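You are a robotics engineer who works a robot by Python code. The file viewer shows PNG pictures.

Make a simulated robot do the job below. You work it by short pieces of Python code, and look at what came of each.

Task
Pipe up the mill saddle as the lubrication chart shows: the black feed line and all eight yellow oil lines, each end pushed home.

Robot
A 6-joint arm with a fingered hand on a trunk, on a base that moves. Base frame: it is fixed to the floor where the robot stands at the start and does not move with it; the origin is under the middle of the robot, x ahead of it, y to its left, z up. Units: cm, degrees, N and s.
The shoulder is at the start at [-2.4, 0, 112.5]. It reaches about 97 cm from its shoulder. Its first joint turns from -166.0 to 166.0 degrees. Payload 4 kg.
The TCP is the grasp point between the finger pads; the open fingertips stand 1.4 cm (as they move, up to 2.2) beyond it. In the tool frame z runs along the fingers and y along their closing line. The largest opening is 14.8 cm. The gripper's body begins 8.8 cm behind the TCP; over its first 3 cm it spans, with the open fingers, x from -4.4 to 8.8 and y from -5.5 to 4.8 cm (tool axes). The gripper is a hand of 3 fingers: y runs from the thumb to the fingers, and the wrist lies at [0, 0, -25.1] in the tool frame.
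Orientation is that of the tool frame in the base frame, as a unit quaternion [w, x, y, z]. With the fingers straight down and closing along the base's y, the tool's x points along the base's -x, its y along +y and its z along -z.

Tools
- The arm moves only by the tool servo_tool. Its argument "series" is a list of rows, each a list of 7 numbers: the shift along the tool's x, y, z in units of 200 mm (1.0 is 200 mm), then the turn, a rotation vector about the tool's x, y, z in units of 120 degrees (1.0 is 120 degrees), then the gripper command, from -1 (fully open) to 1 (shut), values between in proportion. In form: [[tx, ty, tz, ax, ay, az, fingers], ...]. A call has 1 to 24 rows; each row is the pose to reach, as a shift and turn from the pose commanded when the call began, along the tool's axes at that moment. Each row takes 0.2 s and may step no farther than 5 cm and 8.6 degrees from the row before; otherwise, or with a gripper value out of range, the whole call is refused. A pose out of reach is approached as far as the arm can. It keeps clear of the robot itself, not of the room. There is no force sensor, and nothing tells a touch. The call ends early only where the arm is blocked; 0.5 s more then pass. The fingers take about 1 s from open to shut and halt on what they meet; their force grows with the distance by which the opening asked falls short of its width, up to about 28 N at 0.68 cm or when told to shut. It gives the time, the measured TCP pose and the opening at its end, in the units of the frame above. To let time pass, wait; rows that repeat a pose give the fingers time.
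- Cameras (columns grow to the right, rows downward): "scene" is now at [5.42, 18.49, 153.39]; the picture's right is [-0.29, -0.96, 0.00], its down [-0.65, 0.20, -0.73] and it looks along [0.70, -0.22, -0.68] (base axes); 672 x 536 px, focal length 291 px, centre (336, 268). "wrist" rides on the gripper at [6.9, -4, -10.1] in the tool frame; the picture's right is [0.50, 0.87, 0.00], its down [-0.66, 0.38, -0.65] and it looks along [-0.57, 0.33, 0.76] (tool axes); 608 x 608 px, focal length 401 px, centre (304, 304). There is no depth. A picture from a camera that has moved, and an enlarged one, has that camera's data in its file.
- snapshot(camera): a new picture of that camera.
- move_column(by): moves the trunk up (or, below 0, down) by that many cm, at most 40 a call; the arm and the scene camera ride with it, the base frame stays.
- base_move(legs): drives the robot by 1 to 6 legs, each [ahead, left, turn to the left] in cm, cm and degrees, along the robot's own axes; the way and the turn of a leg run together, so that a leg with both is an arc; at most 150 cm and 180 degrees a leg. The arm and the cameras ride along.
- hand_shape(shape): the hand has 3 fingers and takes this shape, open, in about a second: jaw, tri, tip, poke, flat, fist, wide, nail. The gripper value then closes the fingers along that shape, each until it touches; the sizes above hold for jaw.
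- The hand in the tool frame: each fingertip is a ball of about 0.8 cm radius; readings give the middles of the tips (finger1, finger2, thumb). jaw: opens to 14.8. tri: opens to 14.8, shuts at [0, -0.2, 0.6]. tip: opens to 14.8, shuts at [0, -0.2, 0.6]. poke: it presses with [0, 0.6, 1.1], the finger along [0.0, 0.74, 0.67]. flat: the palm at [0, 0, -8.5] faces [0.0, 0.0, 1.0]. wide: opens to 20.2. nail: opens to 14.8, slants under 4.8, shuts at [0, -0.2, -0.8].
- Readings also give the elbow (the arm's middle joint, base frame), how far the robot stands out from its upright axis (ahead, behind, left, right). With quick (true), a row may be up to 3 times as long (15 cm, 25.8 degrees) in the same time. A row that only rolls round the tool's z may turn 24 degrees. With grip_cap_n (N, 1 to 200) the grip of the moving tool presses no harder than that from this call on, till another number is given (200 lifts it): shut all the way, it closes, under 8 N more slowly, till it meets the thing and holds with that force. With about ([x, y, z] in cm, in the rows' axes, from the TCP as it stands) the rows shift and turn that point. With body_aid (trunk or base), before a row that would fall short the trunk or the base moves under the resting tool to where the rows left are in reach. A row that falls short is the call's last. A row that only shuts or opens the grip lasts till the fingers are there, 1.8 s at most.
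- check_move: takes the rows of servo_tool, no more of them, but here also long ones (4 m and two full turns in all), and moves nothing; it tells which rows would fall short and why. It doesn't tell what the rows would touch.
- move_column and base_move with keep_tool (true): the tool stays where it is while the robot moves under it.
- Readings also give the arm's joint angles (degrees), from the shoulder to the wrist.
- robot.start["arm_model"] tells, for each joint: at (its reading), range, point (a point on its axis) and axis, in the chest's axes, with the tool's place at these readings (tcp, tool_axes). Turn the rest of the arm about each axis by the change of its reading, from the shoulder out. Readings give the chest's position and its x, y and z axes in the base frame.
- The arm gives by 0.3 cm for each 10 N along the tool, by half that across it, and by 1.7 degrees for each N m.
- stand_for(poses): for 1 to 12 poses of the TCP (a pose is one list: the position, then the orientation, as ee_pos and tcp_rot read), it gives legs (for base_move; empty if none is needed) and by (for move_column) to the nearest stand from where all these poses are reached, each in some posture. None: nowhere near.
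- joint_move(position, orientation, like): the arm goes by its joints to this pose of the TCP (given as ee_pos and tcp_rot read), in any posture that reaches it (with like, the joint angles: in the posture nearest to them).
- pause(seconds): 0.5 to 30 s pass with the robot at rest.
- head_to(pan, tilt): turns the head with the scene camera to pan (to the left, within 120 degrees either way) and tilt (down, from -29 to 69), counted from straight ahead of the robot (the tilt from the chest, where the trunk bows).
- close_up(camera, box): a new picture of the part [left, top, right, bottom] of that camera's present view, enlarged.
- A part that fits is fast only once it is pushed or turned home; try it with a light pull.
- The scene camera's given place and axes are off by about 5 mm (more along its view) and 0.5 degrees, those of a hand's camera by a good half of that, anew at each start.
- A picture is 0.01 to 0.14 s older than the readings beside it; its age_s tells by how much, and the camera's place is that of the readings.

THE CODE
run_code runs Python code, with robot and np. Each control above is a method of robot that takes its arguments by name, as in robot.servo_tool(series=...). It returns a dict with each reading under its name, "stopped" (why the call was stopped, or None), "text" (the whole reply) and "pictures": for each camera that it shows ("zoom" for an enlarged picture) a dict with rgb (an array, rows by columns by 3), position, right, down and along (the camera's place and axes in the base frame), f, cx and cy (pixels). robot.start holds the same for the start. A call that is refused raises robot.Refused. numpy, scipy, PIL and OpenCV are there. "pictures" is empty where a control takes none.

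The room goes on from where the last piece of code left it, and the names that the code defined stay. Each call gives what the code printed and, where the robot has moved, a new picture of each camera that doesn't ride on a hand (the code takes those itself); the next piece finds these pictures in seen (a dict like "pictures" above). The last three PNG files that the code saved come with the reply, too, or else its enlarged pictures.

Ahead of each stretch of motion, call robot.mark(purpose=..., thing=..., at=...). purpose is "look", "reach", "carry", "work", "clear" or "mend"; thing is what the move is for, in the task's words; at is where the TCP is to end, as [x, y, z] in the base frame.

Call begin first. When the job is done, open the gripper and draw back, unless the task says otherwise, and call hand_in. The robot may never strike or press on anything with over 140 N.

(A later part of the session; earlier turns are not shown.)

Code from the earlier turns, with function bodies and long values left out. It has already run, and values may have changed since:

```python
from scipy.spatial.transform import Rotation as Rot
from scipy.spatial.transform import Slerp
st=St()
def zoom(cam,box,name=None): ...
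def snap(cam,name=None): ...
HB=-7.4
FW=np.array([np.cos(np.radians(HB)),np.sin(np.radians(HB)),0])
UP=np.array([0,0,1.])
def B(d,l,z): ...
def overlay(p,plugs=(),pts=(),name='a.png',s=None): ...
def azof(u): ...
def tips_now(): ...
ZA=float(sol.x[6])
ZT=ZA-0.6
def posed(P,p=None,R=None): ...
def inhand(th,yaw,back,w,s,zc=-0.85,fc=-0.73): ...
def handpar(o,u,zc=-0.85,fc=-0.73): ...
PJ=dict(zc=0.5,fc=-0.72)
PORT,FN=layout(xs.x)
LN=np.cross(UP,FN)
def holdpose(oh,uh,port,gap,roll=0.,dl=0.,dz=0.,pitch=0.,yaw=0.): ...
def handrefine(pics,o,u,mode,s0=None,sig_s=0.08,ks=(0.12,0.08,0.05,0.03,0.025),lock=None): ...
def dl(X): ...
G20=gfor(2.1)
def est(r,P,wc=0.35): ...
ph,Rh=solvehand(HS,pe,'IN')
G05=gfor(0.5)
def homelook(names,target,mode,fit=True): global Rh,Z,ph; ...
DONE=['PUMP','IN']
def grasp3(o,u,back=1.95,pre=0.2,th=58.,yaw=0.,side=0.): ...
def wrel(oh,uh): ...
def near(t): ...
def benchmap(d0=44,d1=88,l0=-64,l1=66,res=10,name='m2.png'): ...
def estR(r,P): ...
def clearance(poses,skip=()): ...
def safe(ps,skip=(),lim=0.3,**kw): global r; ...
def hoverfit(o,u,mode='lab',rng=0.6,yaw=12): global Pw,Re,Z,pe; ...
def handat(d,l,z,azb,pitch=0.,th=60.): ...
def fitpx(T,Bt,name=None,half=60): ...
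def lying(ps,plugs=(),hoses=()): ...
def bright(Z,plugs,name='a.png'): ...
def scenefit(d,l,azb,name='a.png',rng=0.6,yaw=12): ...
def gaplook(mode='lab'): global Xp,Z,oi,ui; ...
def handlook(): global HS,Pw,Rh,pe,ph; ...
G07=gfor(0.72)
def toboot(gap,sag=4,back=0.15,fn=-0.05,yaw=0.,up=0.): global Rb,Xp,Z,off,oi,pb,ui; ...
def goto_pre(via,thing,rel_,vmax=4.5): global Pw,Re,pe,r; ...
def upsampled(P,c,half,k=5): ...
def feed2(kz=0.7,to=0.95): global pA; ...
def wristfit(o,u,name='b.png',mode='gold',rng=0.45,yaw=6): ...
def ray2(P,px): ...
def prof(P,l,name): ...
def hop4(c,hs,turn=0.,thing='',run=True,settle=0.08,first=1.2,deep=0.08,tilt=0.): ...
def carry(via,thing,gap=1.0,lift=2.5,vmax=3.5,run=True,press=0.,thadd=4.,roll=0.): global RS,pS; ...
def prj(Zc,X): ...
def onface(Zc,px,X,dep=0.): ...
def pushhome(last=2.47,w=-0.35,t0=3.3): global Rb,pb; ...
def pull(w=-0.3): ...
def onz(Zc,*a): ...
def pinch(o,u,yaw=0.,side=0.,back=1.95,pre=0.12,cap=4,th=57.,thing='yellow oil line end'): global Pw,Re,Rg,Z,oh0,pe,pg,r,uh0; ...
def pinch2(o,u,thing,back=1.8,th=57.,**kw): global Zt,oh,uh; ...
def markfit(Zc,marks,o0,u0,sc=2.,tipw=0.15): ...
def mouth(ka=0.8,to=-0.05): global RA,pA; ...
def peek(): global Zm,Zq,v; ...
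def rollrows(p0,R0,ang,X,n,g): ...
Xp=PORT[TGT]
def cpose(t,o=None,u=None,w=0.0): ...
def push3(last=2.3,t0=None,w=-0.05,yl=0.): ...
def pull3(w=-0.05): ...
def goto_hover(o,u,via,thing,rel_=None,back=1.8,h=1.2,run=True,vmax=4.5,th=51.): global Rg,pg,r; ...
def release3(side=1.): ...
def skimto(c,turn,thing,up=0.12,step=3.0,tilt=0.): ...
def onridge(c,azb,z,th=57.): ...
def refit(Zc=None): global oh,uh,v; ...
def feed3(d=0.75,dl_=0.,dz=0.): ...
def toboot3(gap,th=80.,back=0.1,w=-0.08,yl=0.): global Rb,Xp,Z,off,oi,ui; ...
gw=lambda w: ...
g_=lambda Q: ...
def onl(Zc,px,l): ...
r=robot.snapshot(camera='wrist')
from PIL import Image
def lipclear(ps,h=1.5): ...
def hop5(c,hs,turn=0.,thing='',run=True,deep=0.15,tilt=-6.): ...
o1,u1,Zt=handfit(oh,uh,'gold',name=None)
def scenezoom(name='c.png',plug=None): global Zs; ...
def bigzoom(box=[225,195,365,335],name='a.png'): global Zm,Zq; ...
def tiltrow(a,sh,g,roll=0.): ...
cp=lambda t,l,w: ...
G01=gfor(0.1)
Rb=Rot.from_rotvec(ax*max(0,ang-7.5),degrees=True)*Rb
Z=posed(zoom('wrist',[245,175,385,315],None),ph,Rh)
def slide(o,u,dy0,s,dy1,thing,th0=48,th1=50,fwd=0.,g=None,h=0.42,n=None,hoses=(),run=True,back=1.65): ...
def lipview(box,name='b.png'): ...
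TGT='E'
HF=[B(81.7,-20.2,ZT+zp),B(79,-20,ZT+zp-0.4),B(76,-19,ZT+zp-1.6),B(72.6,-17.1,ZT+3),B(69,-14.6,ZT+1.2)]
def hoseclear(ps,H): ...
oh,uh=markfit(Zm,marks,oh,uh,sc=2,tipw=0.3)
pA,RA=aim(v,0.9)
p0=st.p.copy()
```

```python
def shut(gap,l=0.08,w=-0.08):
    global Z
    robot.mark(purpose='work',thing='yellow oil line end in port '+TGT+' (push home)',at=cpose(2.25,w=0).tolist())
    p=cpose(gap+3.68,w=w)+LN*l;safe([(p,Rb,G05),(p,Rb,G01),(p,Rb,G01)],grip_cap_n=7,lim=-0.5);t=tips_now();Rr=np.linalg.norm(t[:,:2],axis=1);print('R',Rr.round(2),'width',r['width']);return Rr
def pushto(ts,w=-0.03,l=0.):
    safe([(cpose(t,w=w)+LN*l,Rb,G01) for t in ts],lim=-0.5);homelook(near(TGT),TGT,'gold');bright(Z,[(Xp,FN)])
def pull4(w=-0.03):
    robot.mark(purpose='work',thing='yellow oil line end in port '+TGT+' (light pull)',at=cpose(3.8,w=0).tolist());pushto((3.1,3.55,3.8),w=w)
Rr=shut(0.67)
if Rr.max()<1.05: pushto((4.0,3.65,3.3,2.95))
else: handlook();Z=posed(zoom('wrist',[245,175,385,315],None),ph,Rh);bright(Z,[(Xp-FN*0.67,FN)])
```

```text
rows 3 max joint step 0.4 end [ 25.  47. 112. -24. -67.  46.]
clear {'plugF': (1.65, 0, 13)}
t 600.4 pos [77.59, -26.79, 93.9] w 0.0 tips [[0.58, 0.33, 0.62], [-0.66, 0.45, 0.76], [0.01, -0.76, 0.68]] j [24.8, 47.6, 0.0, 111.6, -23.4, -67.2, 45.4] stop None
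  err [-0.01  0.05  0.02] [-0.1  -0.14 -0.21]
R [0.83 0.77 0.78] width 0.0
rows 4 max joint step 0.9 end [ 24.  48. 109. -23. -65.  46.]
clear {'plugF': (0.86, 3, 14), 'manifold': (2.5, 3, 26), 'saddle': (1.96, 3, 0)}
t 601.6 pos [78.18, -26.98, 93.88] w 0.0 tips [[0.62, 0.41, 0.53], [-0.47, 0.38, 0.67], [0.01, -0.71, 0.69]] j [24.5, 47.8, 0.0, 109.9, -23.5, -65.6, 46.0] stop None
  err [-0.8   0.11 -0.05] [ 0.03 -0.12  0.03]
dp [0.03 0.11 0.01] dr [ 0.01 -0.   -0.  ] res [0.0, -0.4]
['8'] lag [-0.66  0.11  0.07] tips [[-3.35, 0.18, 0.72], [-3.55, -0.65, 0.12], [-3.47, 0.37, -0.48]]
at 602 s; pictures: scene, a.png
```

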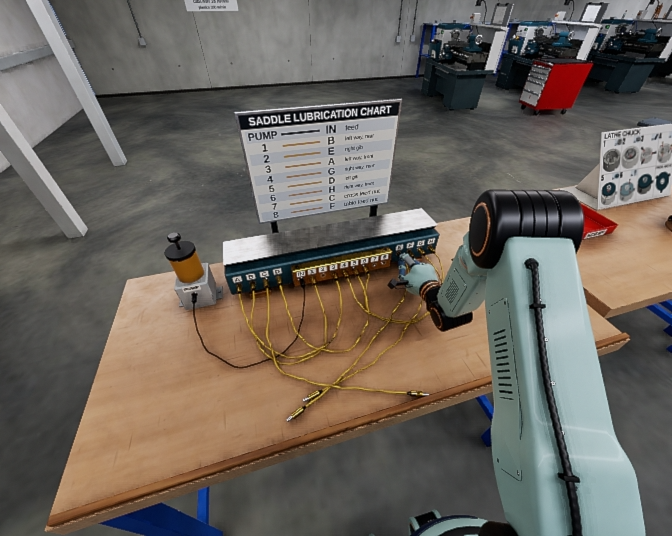

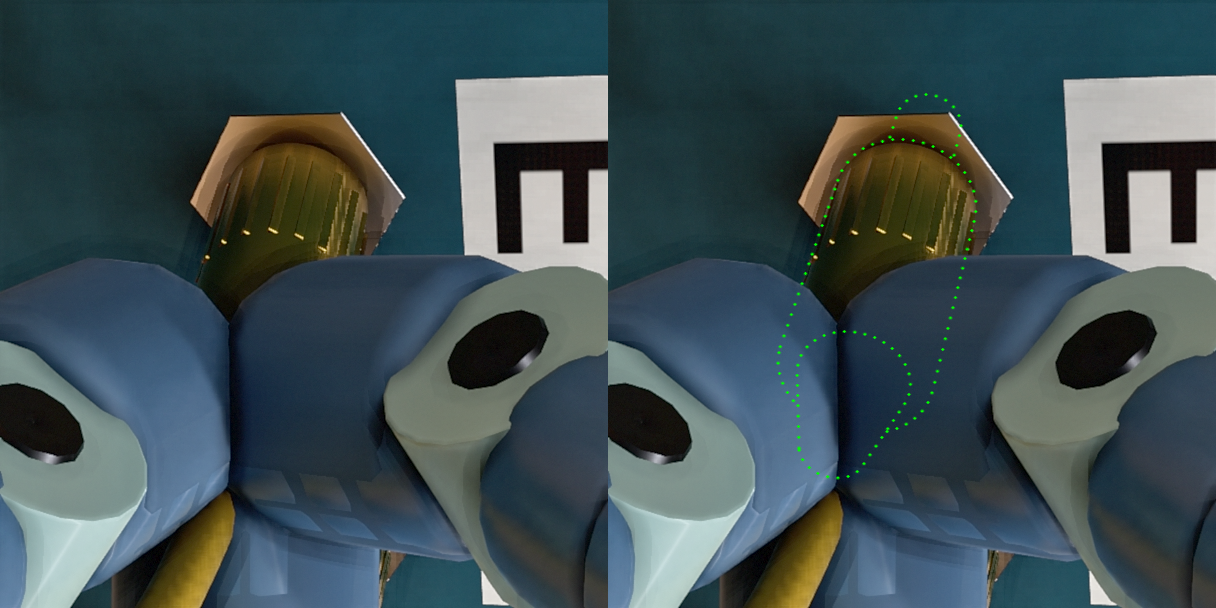

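```python
pushto((2.6,2.35))
```

```text
rows 2 max joint step 1.9 end [ 24.  48. 108. -23. -64.  47.]
clear {'manifold': (2.2, 1, 27), 'saddle': (1.36, 1, 0), 'plugF': (0.45, 1, 15)}
t 602.5 pos [78.49, -26.95, 94.04] w 0.0 tips [[0.64, 0.33, 0.51], [-0.47, 0.38, 0.67], [0.01, -0.73, 0.66]] j [24.4, 47.9, 0.0, 109.6, -23.4, -65.4, 46.1] stop None
  err [-1.08  0.22  0.11] [ 0.06 -0.08 -0.09]
dp [ 0.01  0.07 -0.01] dr [-0.  0.  0.] res [-0.1, -0.3]
['8'] lag [-1.09  0.12  0.14] tips [[-3.28, 0.25, 0.79], [-3.37, -0.67, 0.19], [-3.41, 0.44, -0.41]]
at 603 s; pictures: scene, a.png
```

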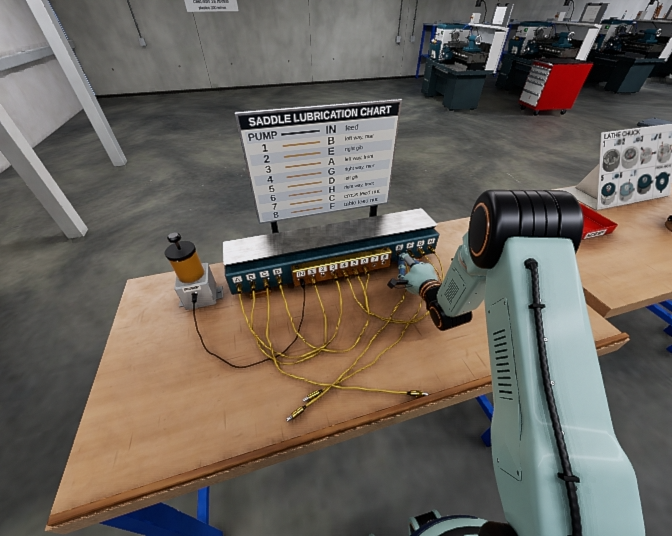

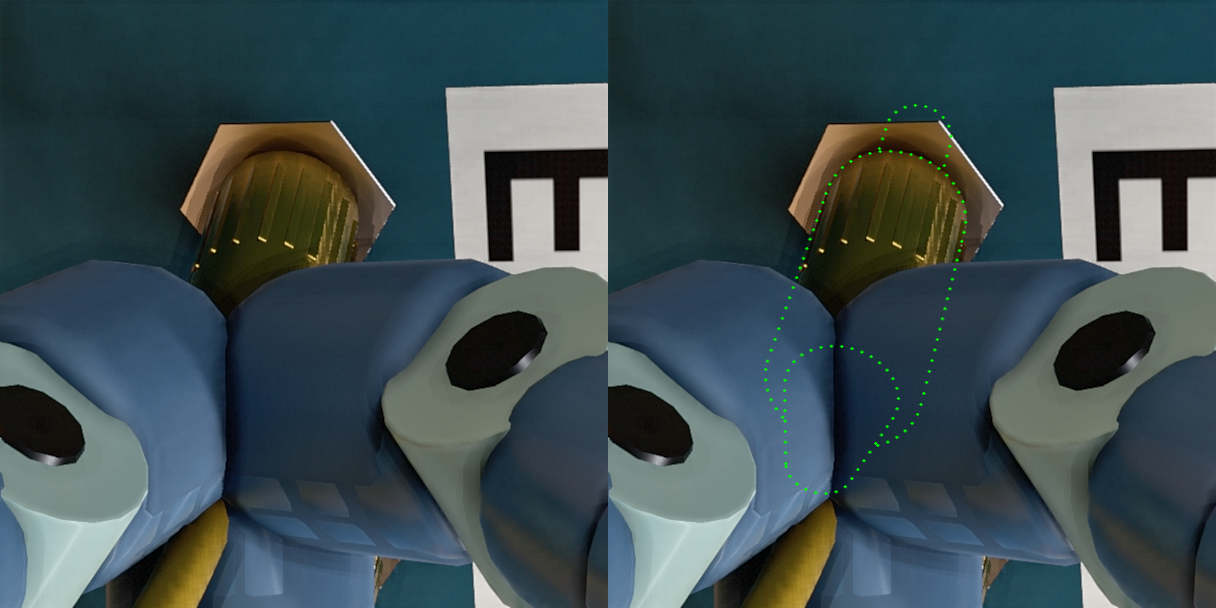

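```python
robot.mark(purpose='work',thing='yellow oil line end in port E (light pull)',at=cpose(3.9,w=0).tolist());pushto((3.15,3.65,3.92))
benchmap(40,75,-20,40,20)
```

```text
rows 3 max joint step 0.9 end [ 25.  48. 110. -24. -66.  46.]
clear {'manifold': (2.6, 0, 26), 'saddle': (2.16, 0, 0), 'plugF': (0.97, 0, 14)}
t 603.6 pos [78.15, -26.89, 94.01] w 0.0 tips [[0.58, 0.41, 0.58], [-0.47, 0.38, 0.67], [-0.04, -0.69, 0.77]] j [24.8, 47.6, 0.0, 110.6, -23.6, -66.3, 45.8] stop None
  err [0.13 0.08 0.08] [-0.07 -0.15  0.15]
dp [ 0.01  0.08 -0.02] dr [-0.01  0.    0.  ] res [-0.1, -0.3]
['8'] lag [0.17 0.09 0.07] tips [[-3.54, 0.24, 0.72], [-3.72, -0.69, 0.12], [-3.66, 0.42, -0.48]]
at 604 s; pictures: scene, a.png, m2.png
```

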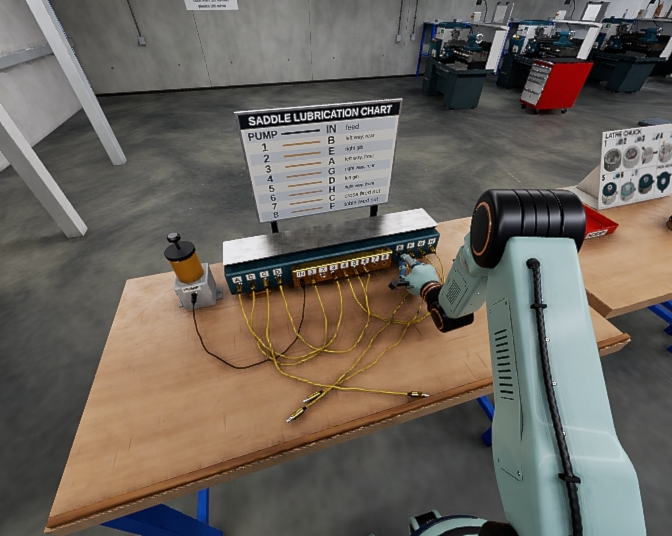

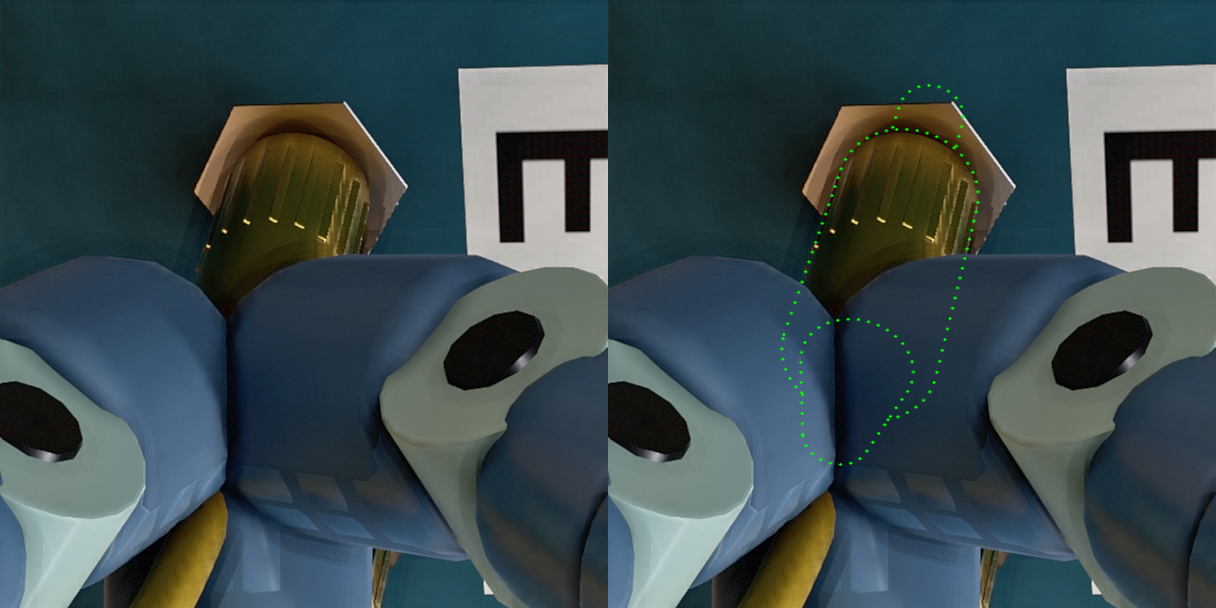

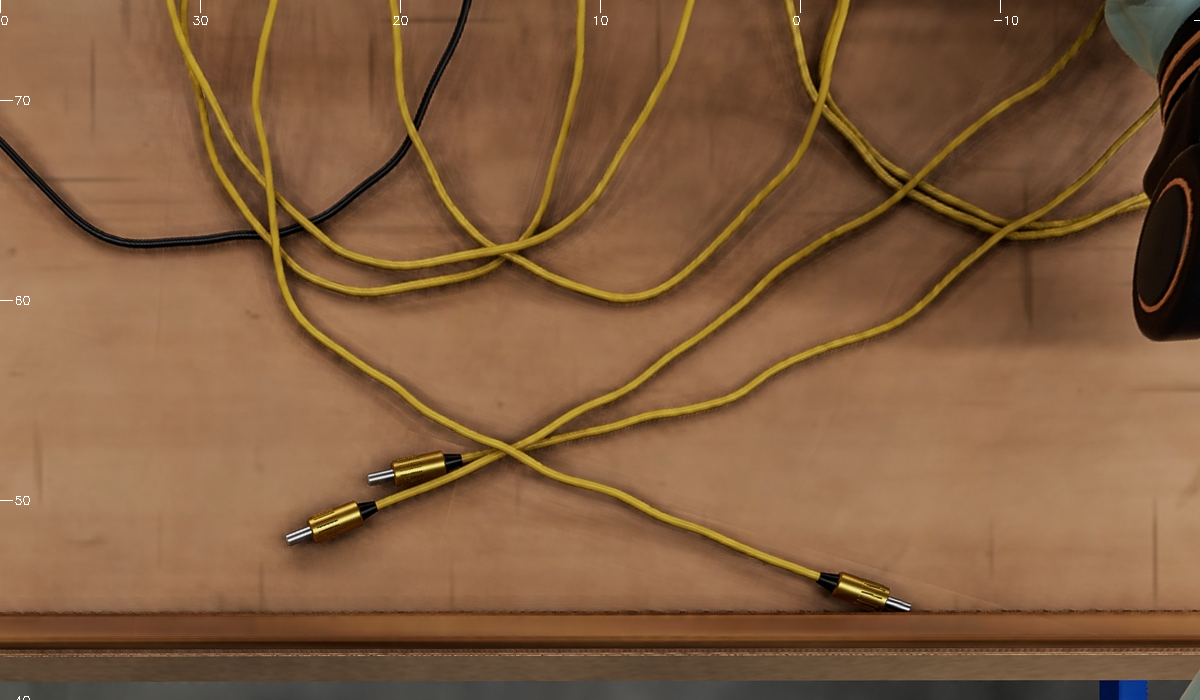

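```python
DONE.append('E')
o,u,_=scenefit(44.9,-4.3,-111,name=None,rng=0.8,yaw=12)
TH='free end of the yellow oil line from C (for port 7)'
u0=Rot.from_euler('z',-5,degrees=True).apply(u);o0=o-u*3.1+u0*1.65+np.cross(UP,u)*0.3
via=[handat(64,-10,ZT+12,-60,th=62)]
al=goto_hover(o0,u0,via,TH,release3(0.6),back=1.65,h=2.2,run=False,th=47);print(lipclear(al))
goto_hover(o0,u0,via,TH,release3(0.6),back=1.65,h=2.2,th=47)
Pw=snap('wrist');pe=est(r,Pw);Re=estR(r,Pw);o,u=wristfit(o,u,name=None);print((pe-st.p).round(2))
Za=lipview([240,130,400,290]);Image.fromarray(np.hstack([overlay(Za,[(o,u)],name=None),np.asarray(Pw['rgb']).astype(np.uint8)])).save('a.png')
```

```text
good [75, 75, 54, 45, 41, 32, 32, 31, 19] score 0.651
[44.82 -4.07 88.64] az bench -110.7
[[25.0, 48.0, 111.0, -24.0, -66.0, 46.0], [25.0, 41.0, 118.0, -24.0, -66.0, 46.0], [20.0, 32.0, 127.0, -8.0, -65.0, 46.0], [6.0, 27.0, 134.0, 29.0, -62.0, 46.0], [-5.0, 23.0, 132.0, 66.0, -58.0, 40.0], [-13.0, 23.0, 127.0, 99.0, -61.0, 36.0], [-17.0, 25.0, 124.0, 124.0, -65.0, 39.0], [-16.0, 28.0, 124.0, 141.0, -64.0, 44.0]] 12.5
rows 22 max joint step 12.5 end [-16.  29. 124. 140. -62.  46.]
clear {}
0.81
[[25.0, 48.0, 111.0, -24.0, -66.0, 46.0], [25.0, 41.0, 118.0, -24.0, -66.0, 46.0], [20.0, 32.0, 127.0, -8.0, -65.0, 46.0], [6.0, 27.0, 134.0, 29.0, -62.0, 46.0], [-5.0, 23.0, 132.0, 66.0, -58.0, 40.0], [-13.0, 23.0, 127.0, 99.0, -61.0, 36.0], [-17.0, 25.0, 124.0, 124.0, -65.0, 39.0], [-16.0, 28.0, 124.0, 141.0, -64.0, 44.0]] 12.5
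rows 22 max joint step 12.5 end [-16.  29. 124. 140. -62.  46.]
clear {}
t 609.1 pos [46.02, -7.3, 91.86] w 2.11 tips [[1.56, 0.98, 0.64], [-1.59, 0.81, 0.57], [-0.03, -1.78, 0.6]] j [-16.0, 29.7, 0.0, 123.4, 140.3, -62.8, 45.3] stop None
  err [ 0.42 -0.01  0.03] [-0.03  0.03  0.13]
good [94, 91, 68, 53, 52, 45, 42, 36, 33] score 0.253
[44.6  -3.96 88.64] -109.6
[0.26 0.   0.04]
at 609 s; pictures: scene, b.png, a.png
```

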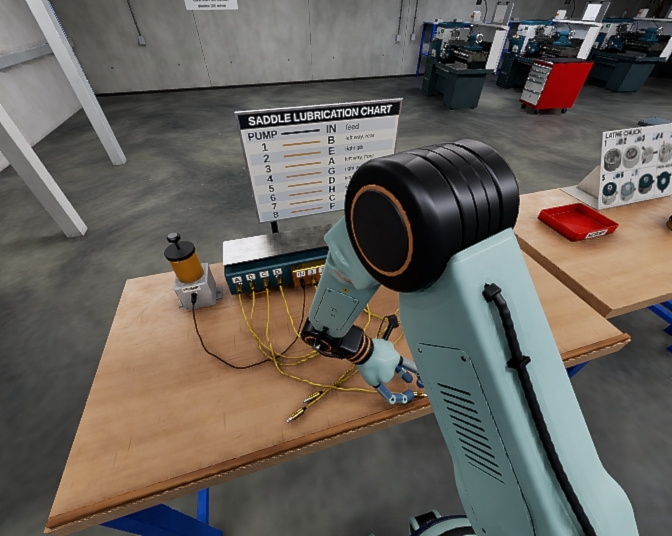

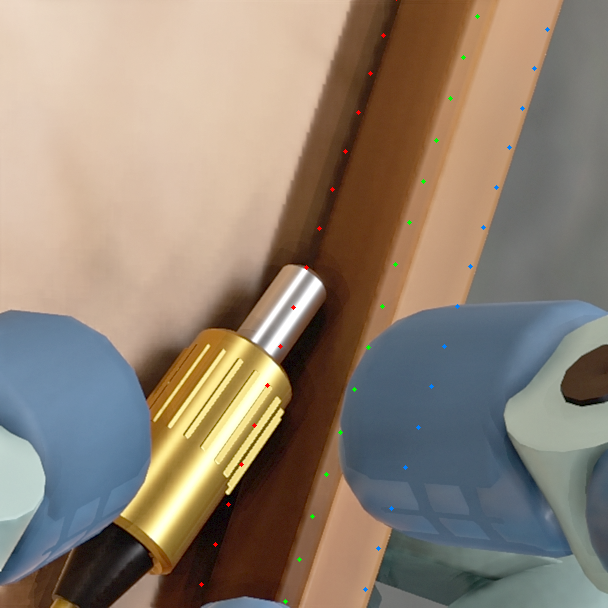

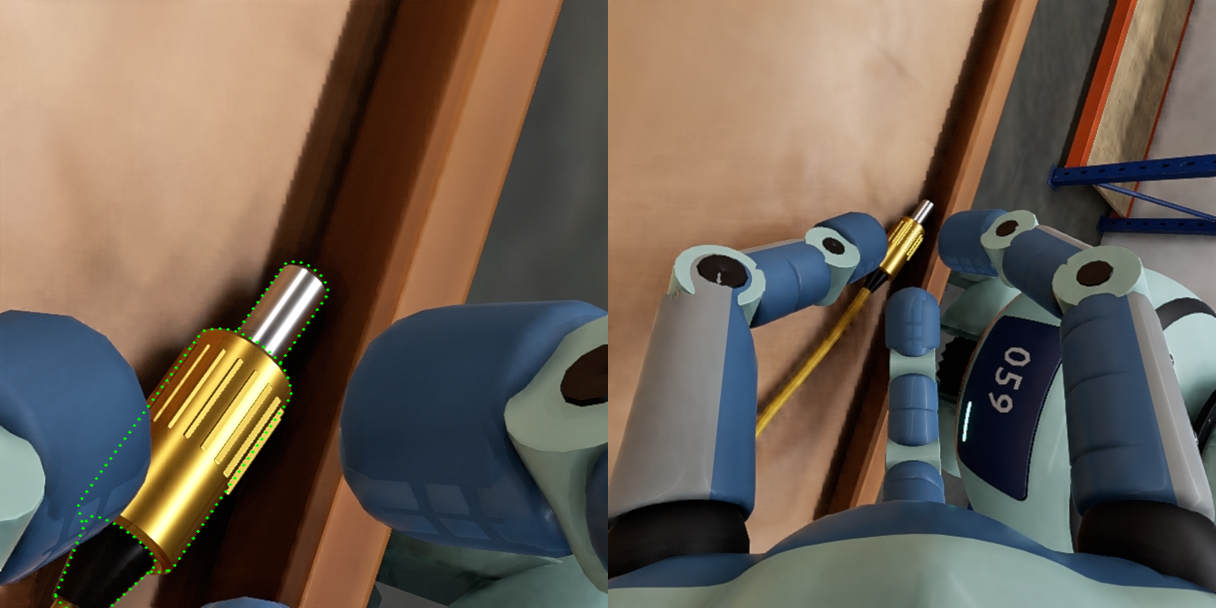

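```python
u[2]=0;u/=np.linalg.norm(u);lf=np.cross(UP,u);dd=(pe-st.p)*0.75
ua=Rot.from_euler('z',-6,degrees=True).apply(u);c=o-u*3.8+lf*0.3
pa,Ra=grasp3(c+ua*1.65,ua,back=1.65,pre=0.15,th=46);t=tips_now()
print('tips',np.round([dl(x) for x in pa+UP*0.25+Ra.apply(t)],2).tolist(),'lip',lipclear([(pa+UP*0.25,Ra,G20)]));lying([(pa+UP*0.25,Ra,G20)],plugs=[(o,u)])
ub=Rot.from_euler('z',-10,degrees=True).apply(u);cb=c+lf*2.7+u*0.7;pb,Rb2=grasp3(cb+ub*1.65,ub,back=1.65,pre=0.15,th=47);S=Slerp([0,1],Rot.concatenate([Ra,Rb2]))
ps=[(pa+UP*1.3-dd,Ra,G20),(pa+UP*0.6-dd,Ra,G20),(pa+UP*0.27-dd,Ra,G20)]+[(pa+(pb-pa)*f+UP*0.27-dd,S(f),G20) for f in (0.2,0.55,0.87,1)]
robot.mark(purpose='reach',thing=TH+' (slide it clear of the lip)',at=pb.tolist());safe(ps)
Pw=snap('wrist');pe=est(r,Pw);Re=estR(r,Pw);Image.fromarray(np.asarray(Pw['rgb']).astype(np.uint8)).save('a.png')
```

```text
tips [[45.39, -2.11, 90.79], [44.79, 0.26, 88.72], [47.69, -1.07, 88.82]] lip -0.17
lying {'plug0': (0.17, 0, 12)}
rows 7 max joint step 2.2 end [-13.  34. 119. 141. -63.  45.]
clear {}
t 611.0 pos [47.62, -8.02, 90.01] w 2.16 tips [[1.56, 0.98, 0.64], [-1.79, 1.18, 0.71], [-0.03, -1.78, 0.6]] j [-13.3, 34.0, 0.0, 118.1, 141.7, -63.6, 44.5] stop None
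  err [0.08 0.33 0.17] [-0.19  0.38  0.07]
at 611 s; pictures: scene, a.png
```

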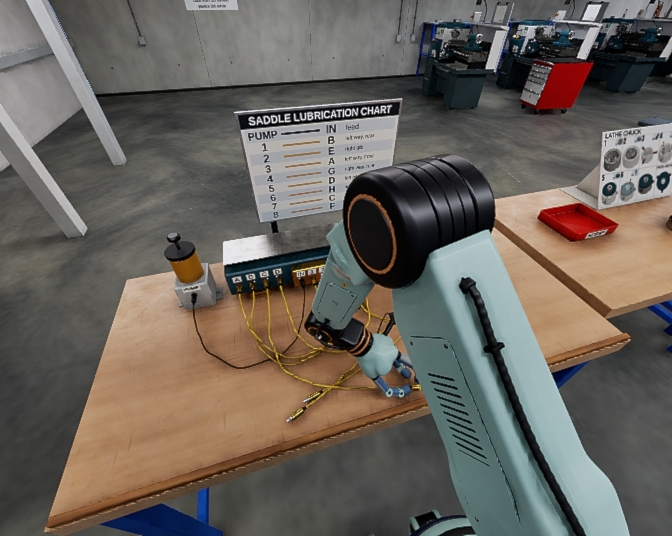

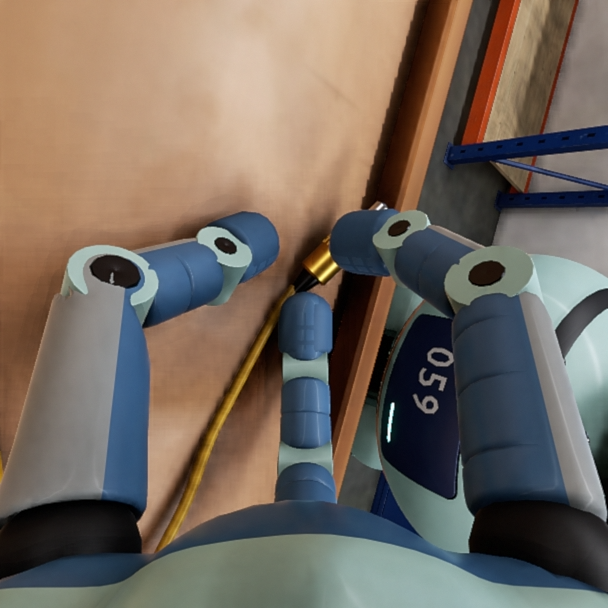

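```python
o,u,im1=fitpx((381,209),(296,290),half=75)
P=posed(Pw,pe,Re);H=[dl(onz(P,p,ZT+0.25))[:2] for p in [(280,305),(255,352),(225,408),(200,462),(182,510),(162,548)]];print(np.round(H,2).tolist())
print('tips',np.round([dl(x) for x in pe+Re.apply(tips_now())],2).tolist())
Image.fromarray(im1).save('a.png')
for dy in (0,6,12):
    u_=Rot.from_euler('z',dy,degrees=True).apply(u);p,R=grasp3(o-u*1.75+u_*1.75,u_,back=1.75,pre=0.15,th=50);print(dy,lipclear([(p,R,G20)]),dl(o-u*1.75).round(2))
```

```text
len 5.5647291486954025
good [42, 38, 34, 34, 31, 30, 29, 25, 24] score 0.168
[45.45 -4.8  88.65] az bench -124.7
[[47.62, -0.94], [48.16, 0.96], [48.78, 3.11], [49.19, 5.07], [49.38, 6.77], [49.74, 8.05]]
tips [[47.41, -3.46, 90.97], [47.09, -1.09, 88.86], [49.8, -2.54, 88.96]]
0 0.61 [46.44 -3.36 88.65]
6 0.27 [46.44 -3.36 88.65]
12 -0.16 [46.44 -3.36 88.65]
at 612 s; pictures: scene, a.png
```

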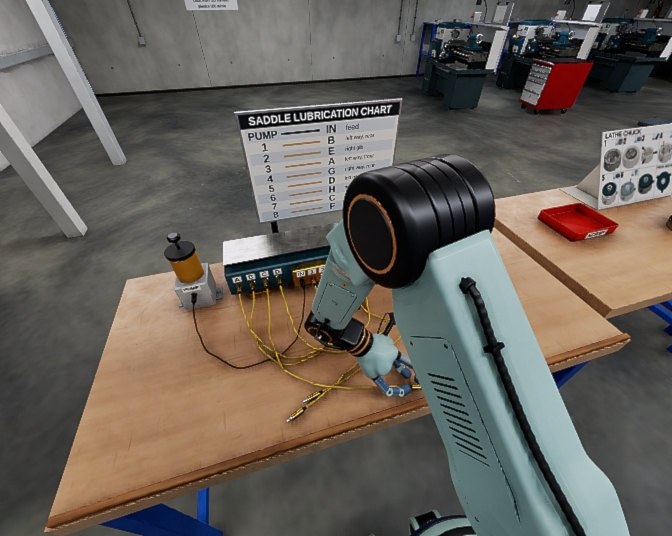

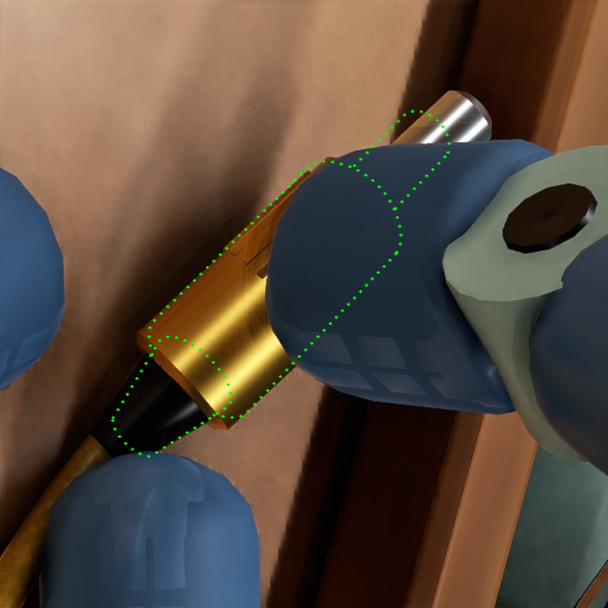

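```python
u_=Rot.from_euler('z',-126,degrees=True).apply(FW);o_=B(46.35,-3.3,ZA)+u_*1.7
pg,Rg=grasp3(o_,u_,back=1.7,pre=0.15,th=49);S=Slerp([0,1],Rot.concatenate([st.R,Rg]))
ps=[(st.p+UP*0.6-np.cross(UP,u_)*0.2,S(0.15),G20),((st.p+pg)/2+UP*1.2,S(0.65),G20),(pg+UP*1.4,Rg,G20)];print(lipclear(ps))
robot.mark(purpose='reach',thing=TH,at=pg.tolist());safe(ps);o,u=hoverfit(o_,u_,rng=0.9,yaw=18)
```

```text
0.6
rows 3 max joint step 1.4 end [-11.  33. 119. 144. -66.  46.]
clear {}
t 613.0 pos [45.54, -9.17, 90.99] w 2.22 tips [[1.56, 0.98, 0.64], [-1.57, 0.99, 0.52], [0.03, -1.94, 0.69]] j [-10.7, 33.0, 0.0, 119.1, 144.4, -65.6, 46.3] stop None
  err [ 0.04  0.11 -0.01] [-0.06 -0.43 -0.08]
est-cmd [0.04 0.05 0.05]
good [93, 90, 61, 56, 47, 47, 40, 34, 30] score 0.476
[45.06 -5.04 88.64] -119.0 moved [[ 0.46 -0.02 -0.  ]]
free z [44.97 -5.04 88.52] pitch 0.1 104
at 613 s; pictures: scene, a.png
```

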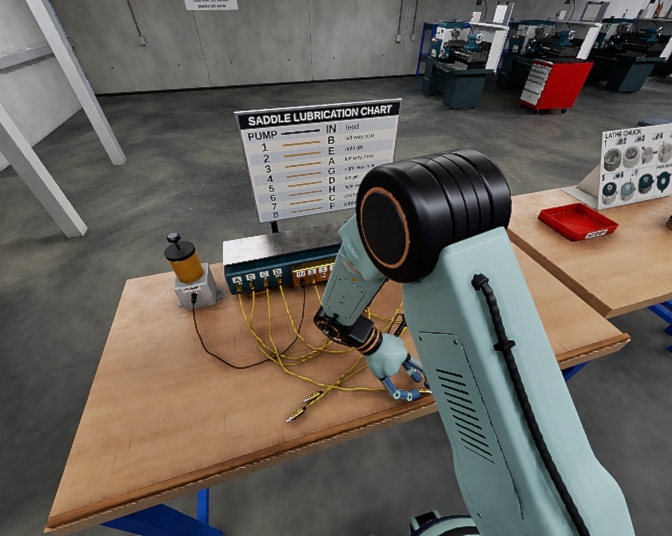

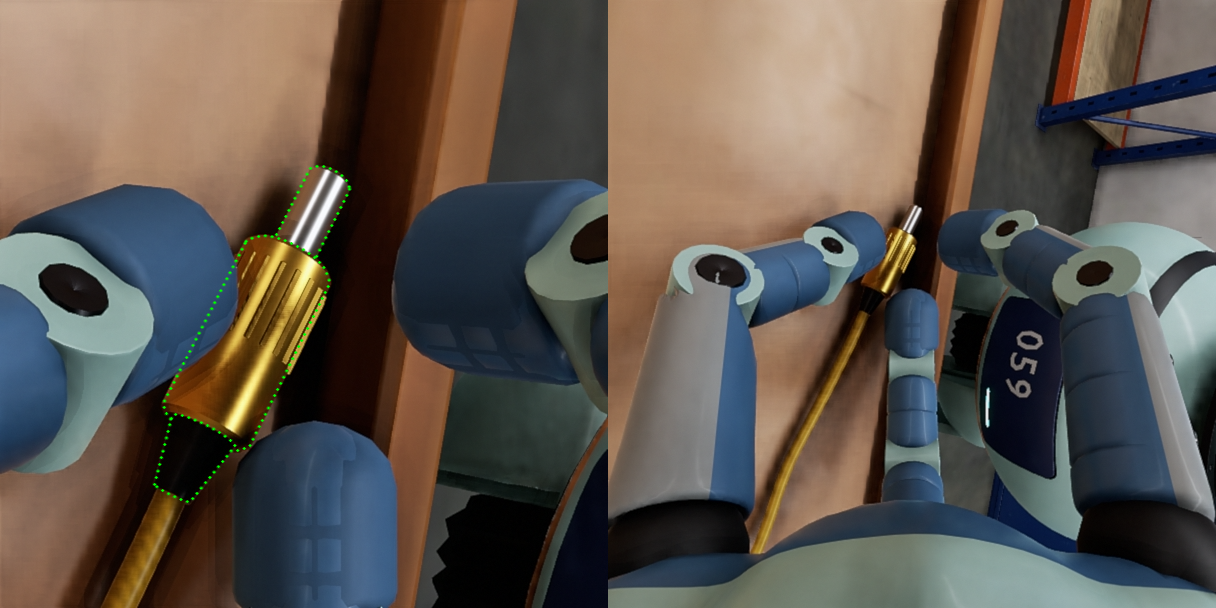

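```python
o=B(45.03,-5.04,ZA);u[2]=0;u/=np.linalg.norm(u)
ps=slide(o,u,-15,3.0,2,TH,th0=45,th1=48,fwd=0.5,g=G20,back=2.1,run=False);print([float(lipclear([p])) for p in ps]);print([dl(p+R.apply(tips_now()[1])).round(2).tolist() for p,R,g in ps[:3]])
assert lipclear(ps)>-0.2
o_,u_=slide(o,u,-15,3.0,2,TH,th0=45,th1=48,fwd=0.5,g=G20,back=2.1);o,u=hoverfit(o_-u_*0.5,u_,rng=0.9,yaw=18)
```

```text
lip -0.02
lying {'plug0': (0.11, 1, 24)}
rows 6 max joint step 4.7 end [-12.  33. 124. 131. -59.  45.]
[-0.02, -0.02, 0.41, 1.08, 1.64, 1.81]
[[44.61, -2.1, 89.58], [44.61, -2.1, 88.9], [45.13, -2.51, 88.9]]
lip -0.02
lying {'plug0': (0.11, 1, 24)}
rows 6 max joint step 4.7 end [-12.  33. 124. 131. -59.  45.]
clear {}
t 614.5 pos [47.8, -11.28, 90.01] w 2.22 tips [[1.56, 0.98, 0.64], [-1.51, 1.02, 0.6], [-0.05, -1.74, 0.7]] j [-12.1, 32.7, 0.0, 123.1, 131.0, -59.5, 44.3] stop None
  err [ 0.19 -0.2   0.02] [-0.    0.21 -0.08]
est-cmd [ 0.12 -0.11  0.05]
good [92, 59, 55, 53, 52, 49, 38, 33, 32] score 0.389
[48.44 -5.95 88.64] -104.3 moved [[-0.37  0.47 -0.  ]]
free z [48.37 -5.99 88.55] pitch 0.2 93
at 615 s; pictures: scene, a.png
```

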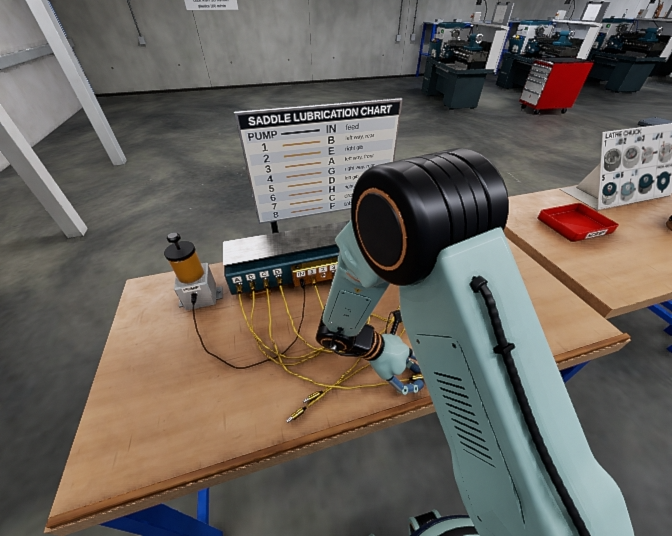

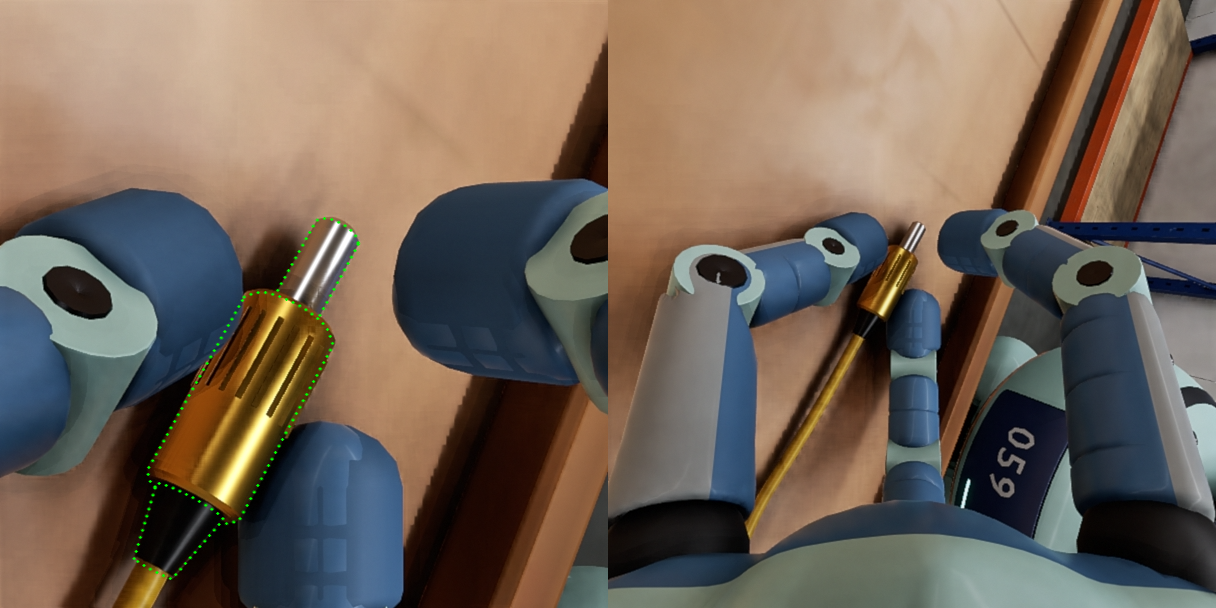

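```python
o=B(48.42,-5.96,ZA);u[2]=0;u/=np.linalg.norm(u)
p_,R_=grasp3(o,u,back=1.72,pre=0.15,th=50);print(lipclear([(p_,R_,G20)]));assert lipclear([(p_,R_,G20)])>0.25
pinch2(o,u,TH,back=1.72,pre=0.15,th=50);Za=lipview([270,320,410,460])
```

```text
0.52
rows 6 max joint step 5.5 end [-17.  32. 129. 120. -57.  49.]
clear {}
t 616.3 pos [47.9, -10.33, 89.68] w 1.29 tips [[0.96, 0.51, 0.36], [-1.09, 1.01, 0.51], [-0.04, -1.08, 0.52]] j [-16.8, 32.5, 0.0, 129.2, 119.8, -57.0, 49.5] stop None
  err [0.32 0.11 0.11] [-0.1  -0.39  0.14]
lag [0.33 0.03 0.15] tips [[-0.97, 0.25, 1.7], [-1.64, -1.16, 0.3], [-1.84, 1.26, 0.3]] half 1.22 R1 1.05 swivel 0.29
s0 0.16 th,yaw,back,w,s [52.2  -0.74  1.92  0.04  0.16] {'good': 76, 'spigot': 29, 'of': 85} [76, 67, 65, 60, 58, 26]
tips rel plug [[-1.02, 0.2, 1.58], [-1.66, -1.21, 0.17], [-1.83, 1.22, 0.14]]
width 1.29
at 616 s; pictures: scene, a.png, b.png
```

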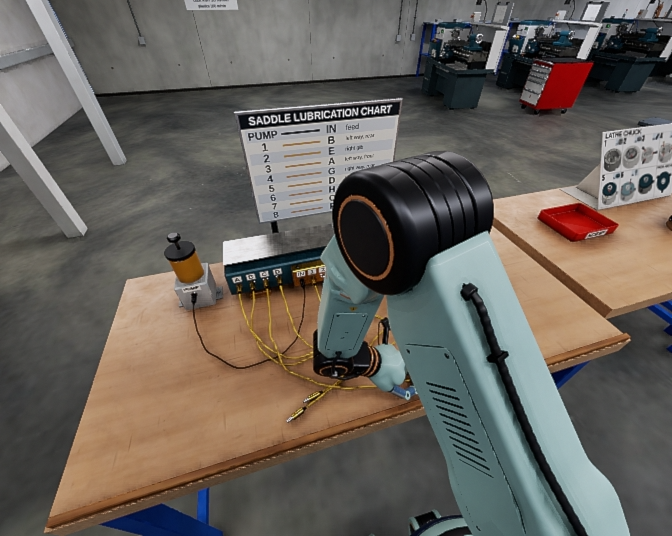

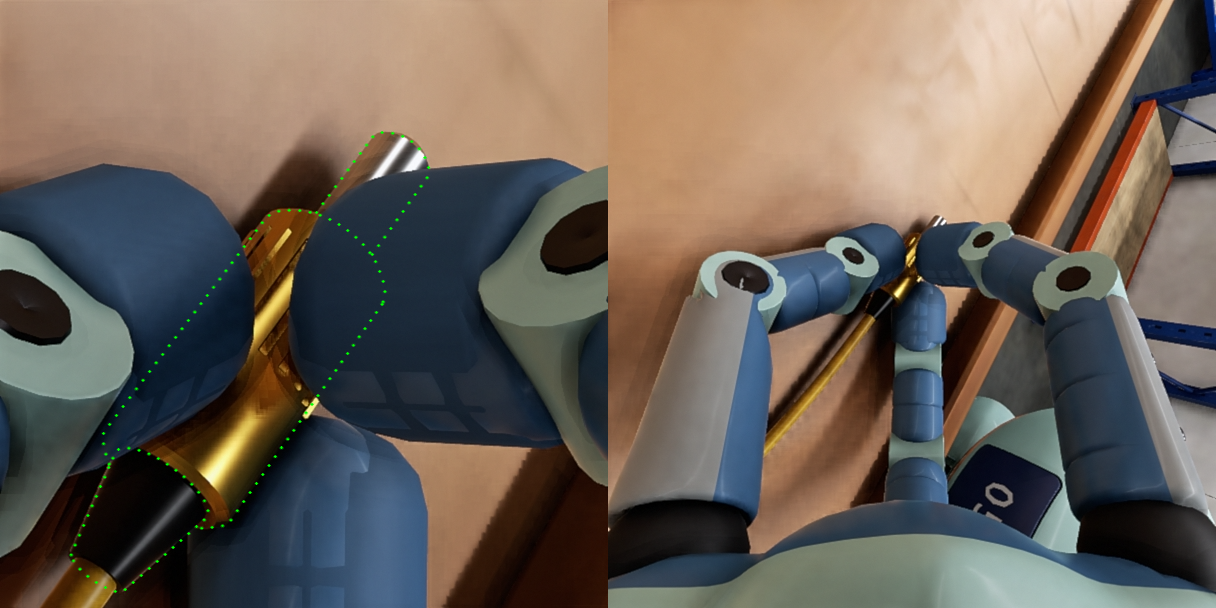

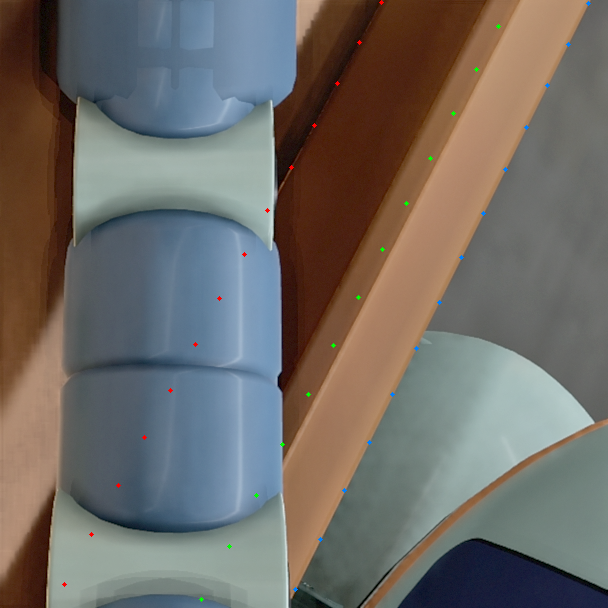

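```python
az=azof(Re.apply(uh))-HB;print(az)
hop5(B(43.0,-3.6,ZA),1.5,turn=-94-az,thing=TH)
```

```text
-95.8912176872164
[[0.0, 1.33, 0.05], [0.82, 2.65, 0.4], [4.67, 2.95, 0.8], [5.49, 2.5, 1.0], [5.49, 1.95, 1.0], [5.49, 1.5, 1.0]] lip [np.float64(1.04), np.float64(1.51), np.float64(0.68), np.float64(0.3), np.float64(-0.19), np.float64(-0.43)]
rows 6 max joint step 6.1 end [-24.  33. 137. 119. -60.  59.]
clear {}
t 618.0 pos [42.4, -9.0, 90.94] w 1.29 tips [[0.91, 0.57, 0.45], [-1.13, 0.98, 0.53], [-0.04, -1.08, 0.52]] j [-24.0, 32.5, 0.0, 137.2, 119.6, -60.7, 58.7] stop None
  err [ 0.13 -0.03  0.51] [-0.43 -0.13  0.16]
lag [0.16 0.   0.56]
s0 0.20 th,yaw,back,w,s [ 45.27 -10.17   2.17  -0.18   0.21] {'good': 68, 'spigot': 13, 'of': 80} [68, 58, 58, 58, 54, 40]
tips rel plug [[-0.97, 0.23, 1.14], [-2.25, -1.14, 0.24], [-1.86, 1.12, -0.26]]
width 1.29
at 618 s; pictures: scene, a.png
```

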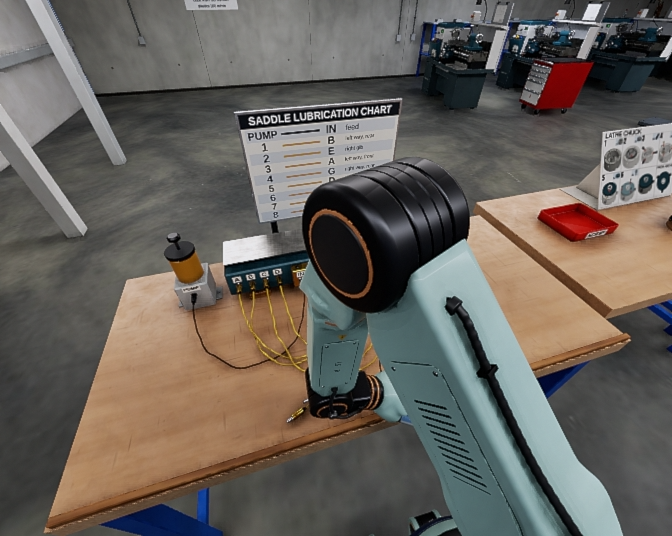

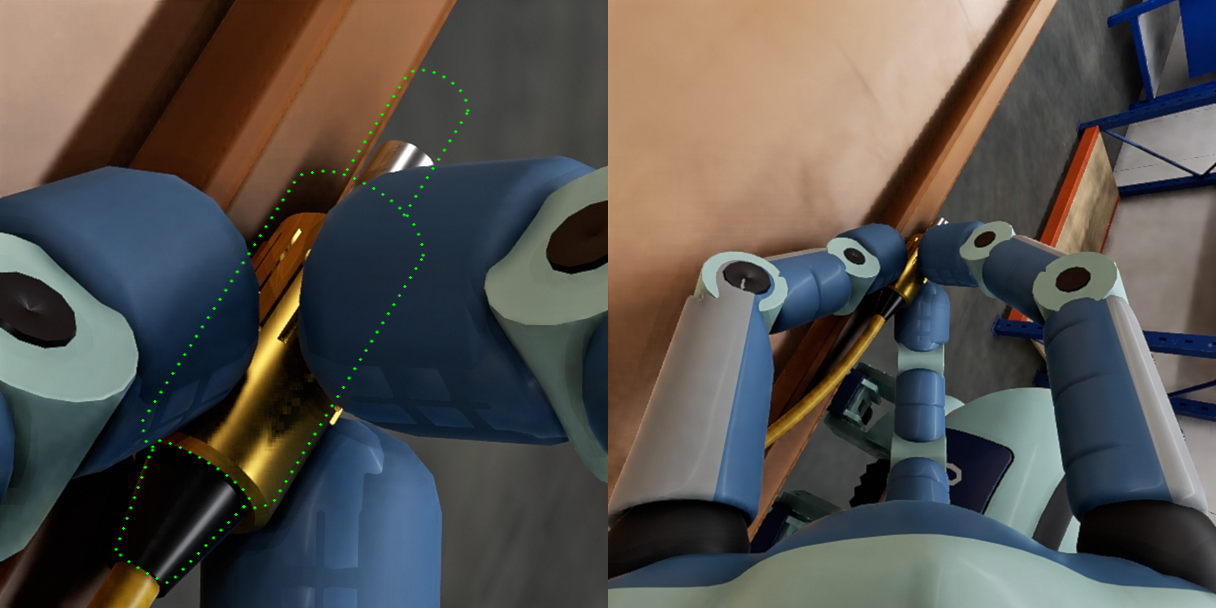

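```python
marks={0:[(362,174),(378,150),(392,141),(415,146),(432,161)],1:[(283,221),(300,212),(320,213),(232,532),(256,529),(274,512),(305,464),(330,425)],2:[(115,562),(135,510),(162,597),(205,552)]}
o0,u0=inhand(57,0,1.9,-0.15,0.2,**PJ);oh,uh=markfit(Zt,marks,o0,u0,sc=1,tipw=0.15);wrel(oh,uh)
o1,u1,inf=handrefine([Zt],oh,uh,'gold',s0=0.2,sig_s=0.08,ks=(0.04,0.03,0.025));print(np.round(handpar(o1,u1,**PJ),2),inf);wrel(o1,u1)
Image.fromarray(np.hstack([overlay(Zt,[(oh,uh)],name=None),overlay(Zt,[(o1,u1)],name=None)])).save('a.png')
print('plug',dl(pe+Re.apply(oh-uh*1.8)).round(2),'tips',np.round([dl(x) for x in pe+st.R.apply(tips_now())],2).tolist())
```

```text
[58.64  1.03  1.91 -0.33  0.17] [-0.5, -0.5, -0.2, -0.3, 0.1, 1.5, 1.4, -0.1, 0.6, -0.0, -1.2, -0.3, 0.3, -0.7, -2.6, 1.4, -3.0, 0.3, -0.2, -0.5]
tips rel plug [[-1.05, 0.2, 1.26], [-1.79, -1.2, -0.09], [-1.82, 1.15, -0.16]]
[58.45  0.91  1.9  -0.33  0.16] {'good': 52, 'spigot': 22, 'of': 66}
tips rel plug [[-1.03, 0.2, 1.25], [-1.77, -1.21, -0.1], [-1.8, 1.14, -0.18]]
plug [43.05 -3.49 90.42] tips [[43.18, -4.37, 91.66], [41.85, -3.44, 90.36], [44.19, -3.64, 90.26]]
at 618 s; pictures: scene, a.png
```

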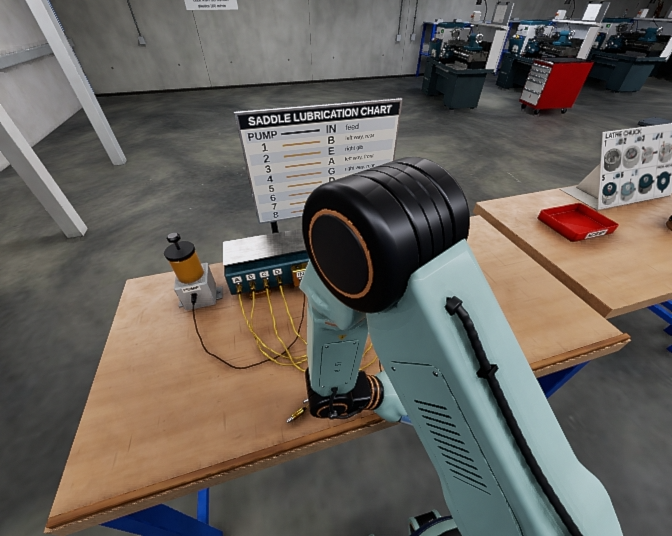

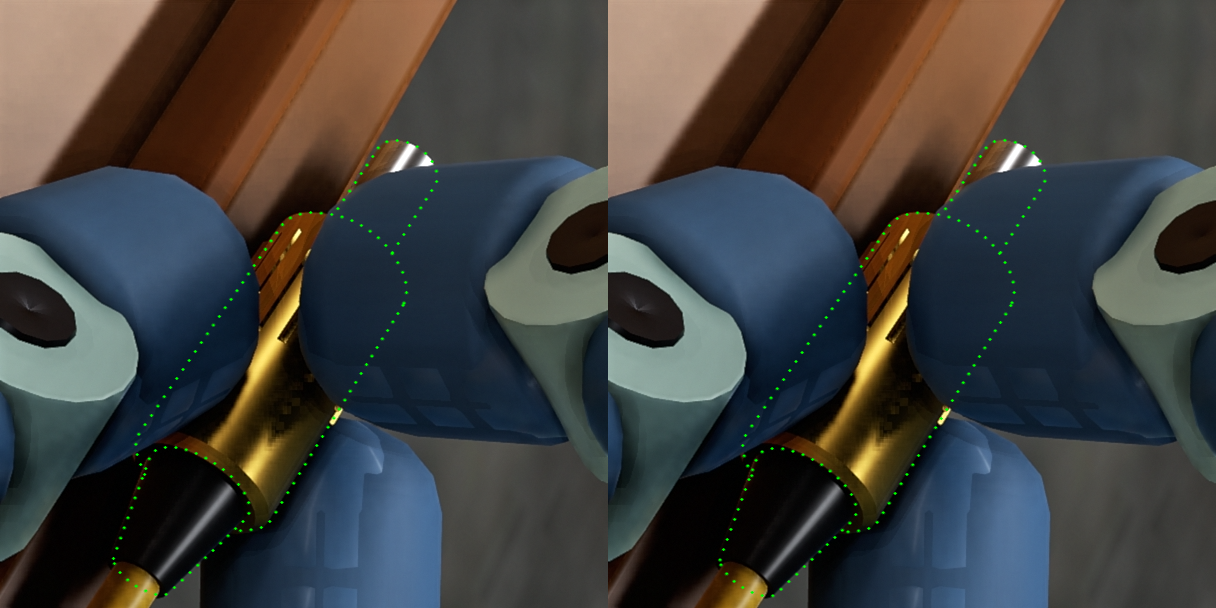

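```python
oh,uh=o1,u1;TGT='7';print(dl(PORT['7']),dl(PORT['6']))
for thh in (60,66):
  o_,u_=inhand(thh,-2,1.9,-0.4,0,**PJ)
  for roll in (30,22,14,-10,-18,-26):
    p,R=holdpose(o_,u_,PORT[TGT],gap=0.65,roll=roll);print(thh,roll,end=' ');clearance([(p,R,G07)])
```

```text
[82.53 -7.19 93.81] [82.52 -4.   93.81]
60 30 clear {'manifold': (0.77, 0, 0), 'plug6': (0.58, 0, 26)}
60 22 clear {'manifold': (0.77, 0, 0), 'plug6': (0.41, 0, 26)}
60 14 clear {'manifold': (0.77, 0, 0), 'plug6': (0.27, 0, 27), 'plug5': (2.96, 0, 29)}
60 -10 clear {'manifold': (0.77, 0, 0), 'plug6': (0.22, 0, 27), 'plug5': (2.8, 0, 29)}
60 -18 clear {'manifold': (0.77, 0, 0), 'plug6': (0.38, 0, 27), 'plug5': (2.91, 0, 29)}
60 -26 clear {'manifold': (0.77, 0, 0), 'plug6': (0.61, 0, 27)}
66 30 clear {'manifold': (0.93, 0, 0), 'plug6': (0.5, 0, 26)}
66 22 clear {'manifold': (0.93, 0, 0), 'plug6': (0.34, 0, 26)}
66 14 clear {'manifold': (0.93, 0, 0), 'plug6': (0.21, 0, 27), 'plug5': (2.87, 0, 29)}
66 -10 clear {'manifold': (0.93, 0, 0), 'plug6': (0.32, 0, 27), 'plug5': (2.89, 0, 29)}
66 -18 clear {'manifold': (0.93, 0, 0), 'plug6': (0.52, 0, 27)}
66 -26 clear {'manifold': (0.93, 0, 0), 'plug6': (0.77, 0, 27)}
at 618 s; pictures: none, as the robot has not moved
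```

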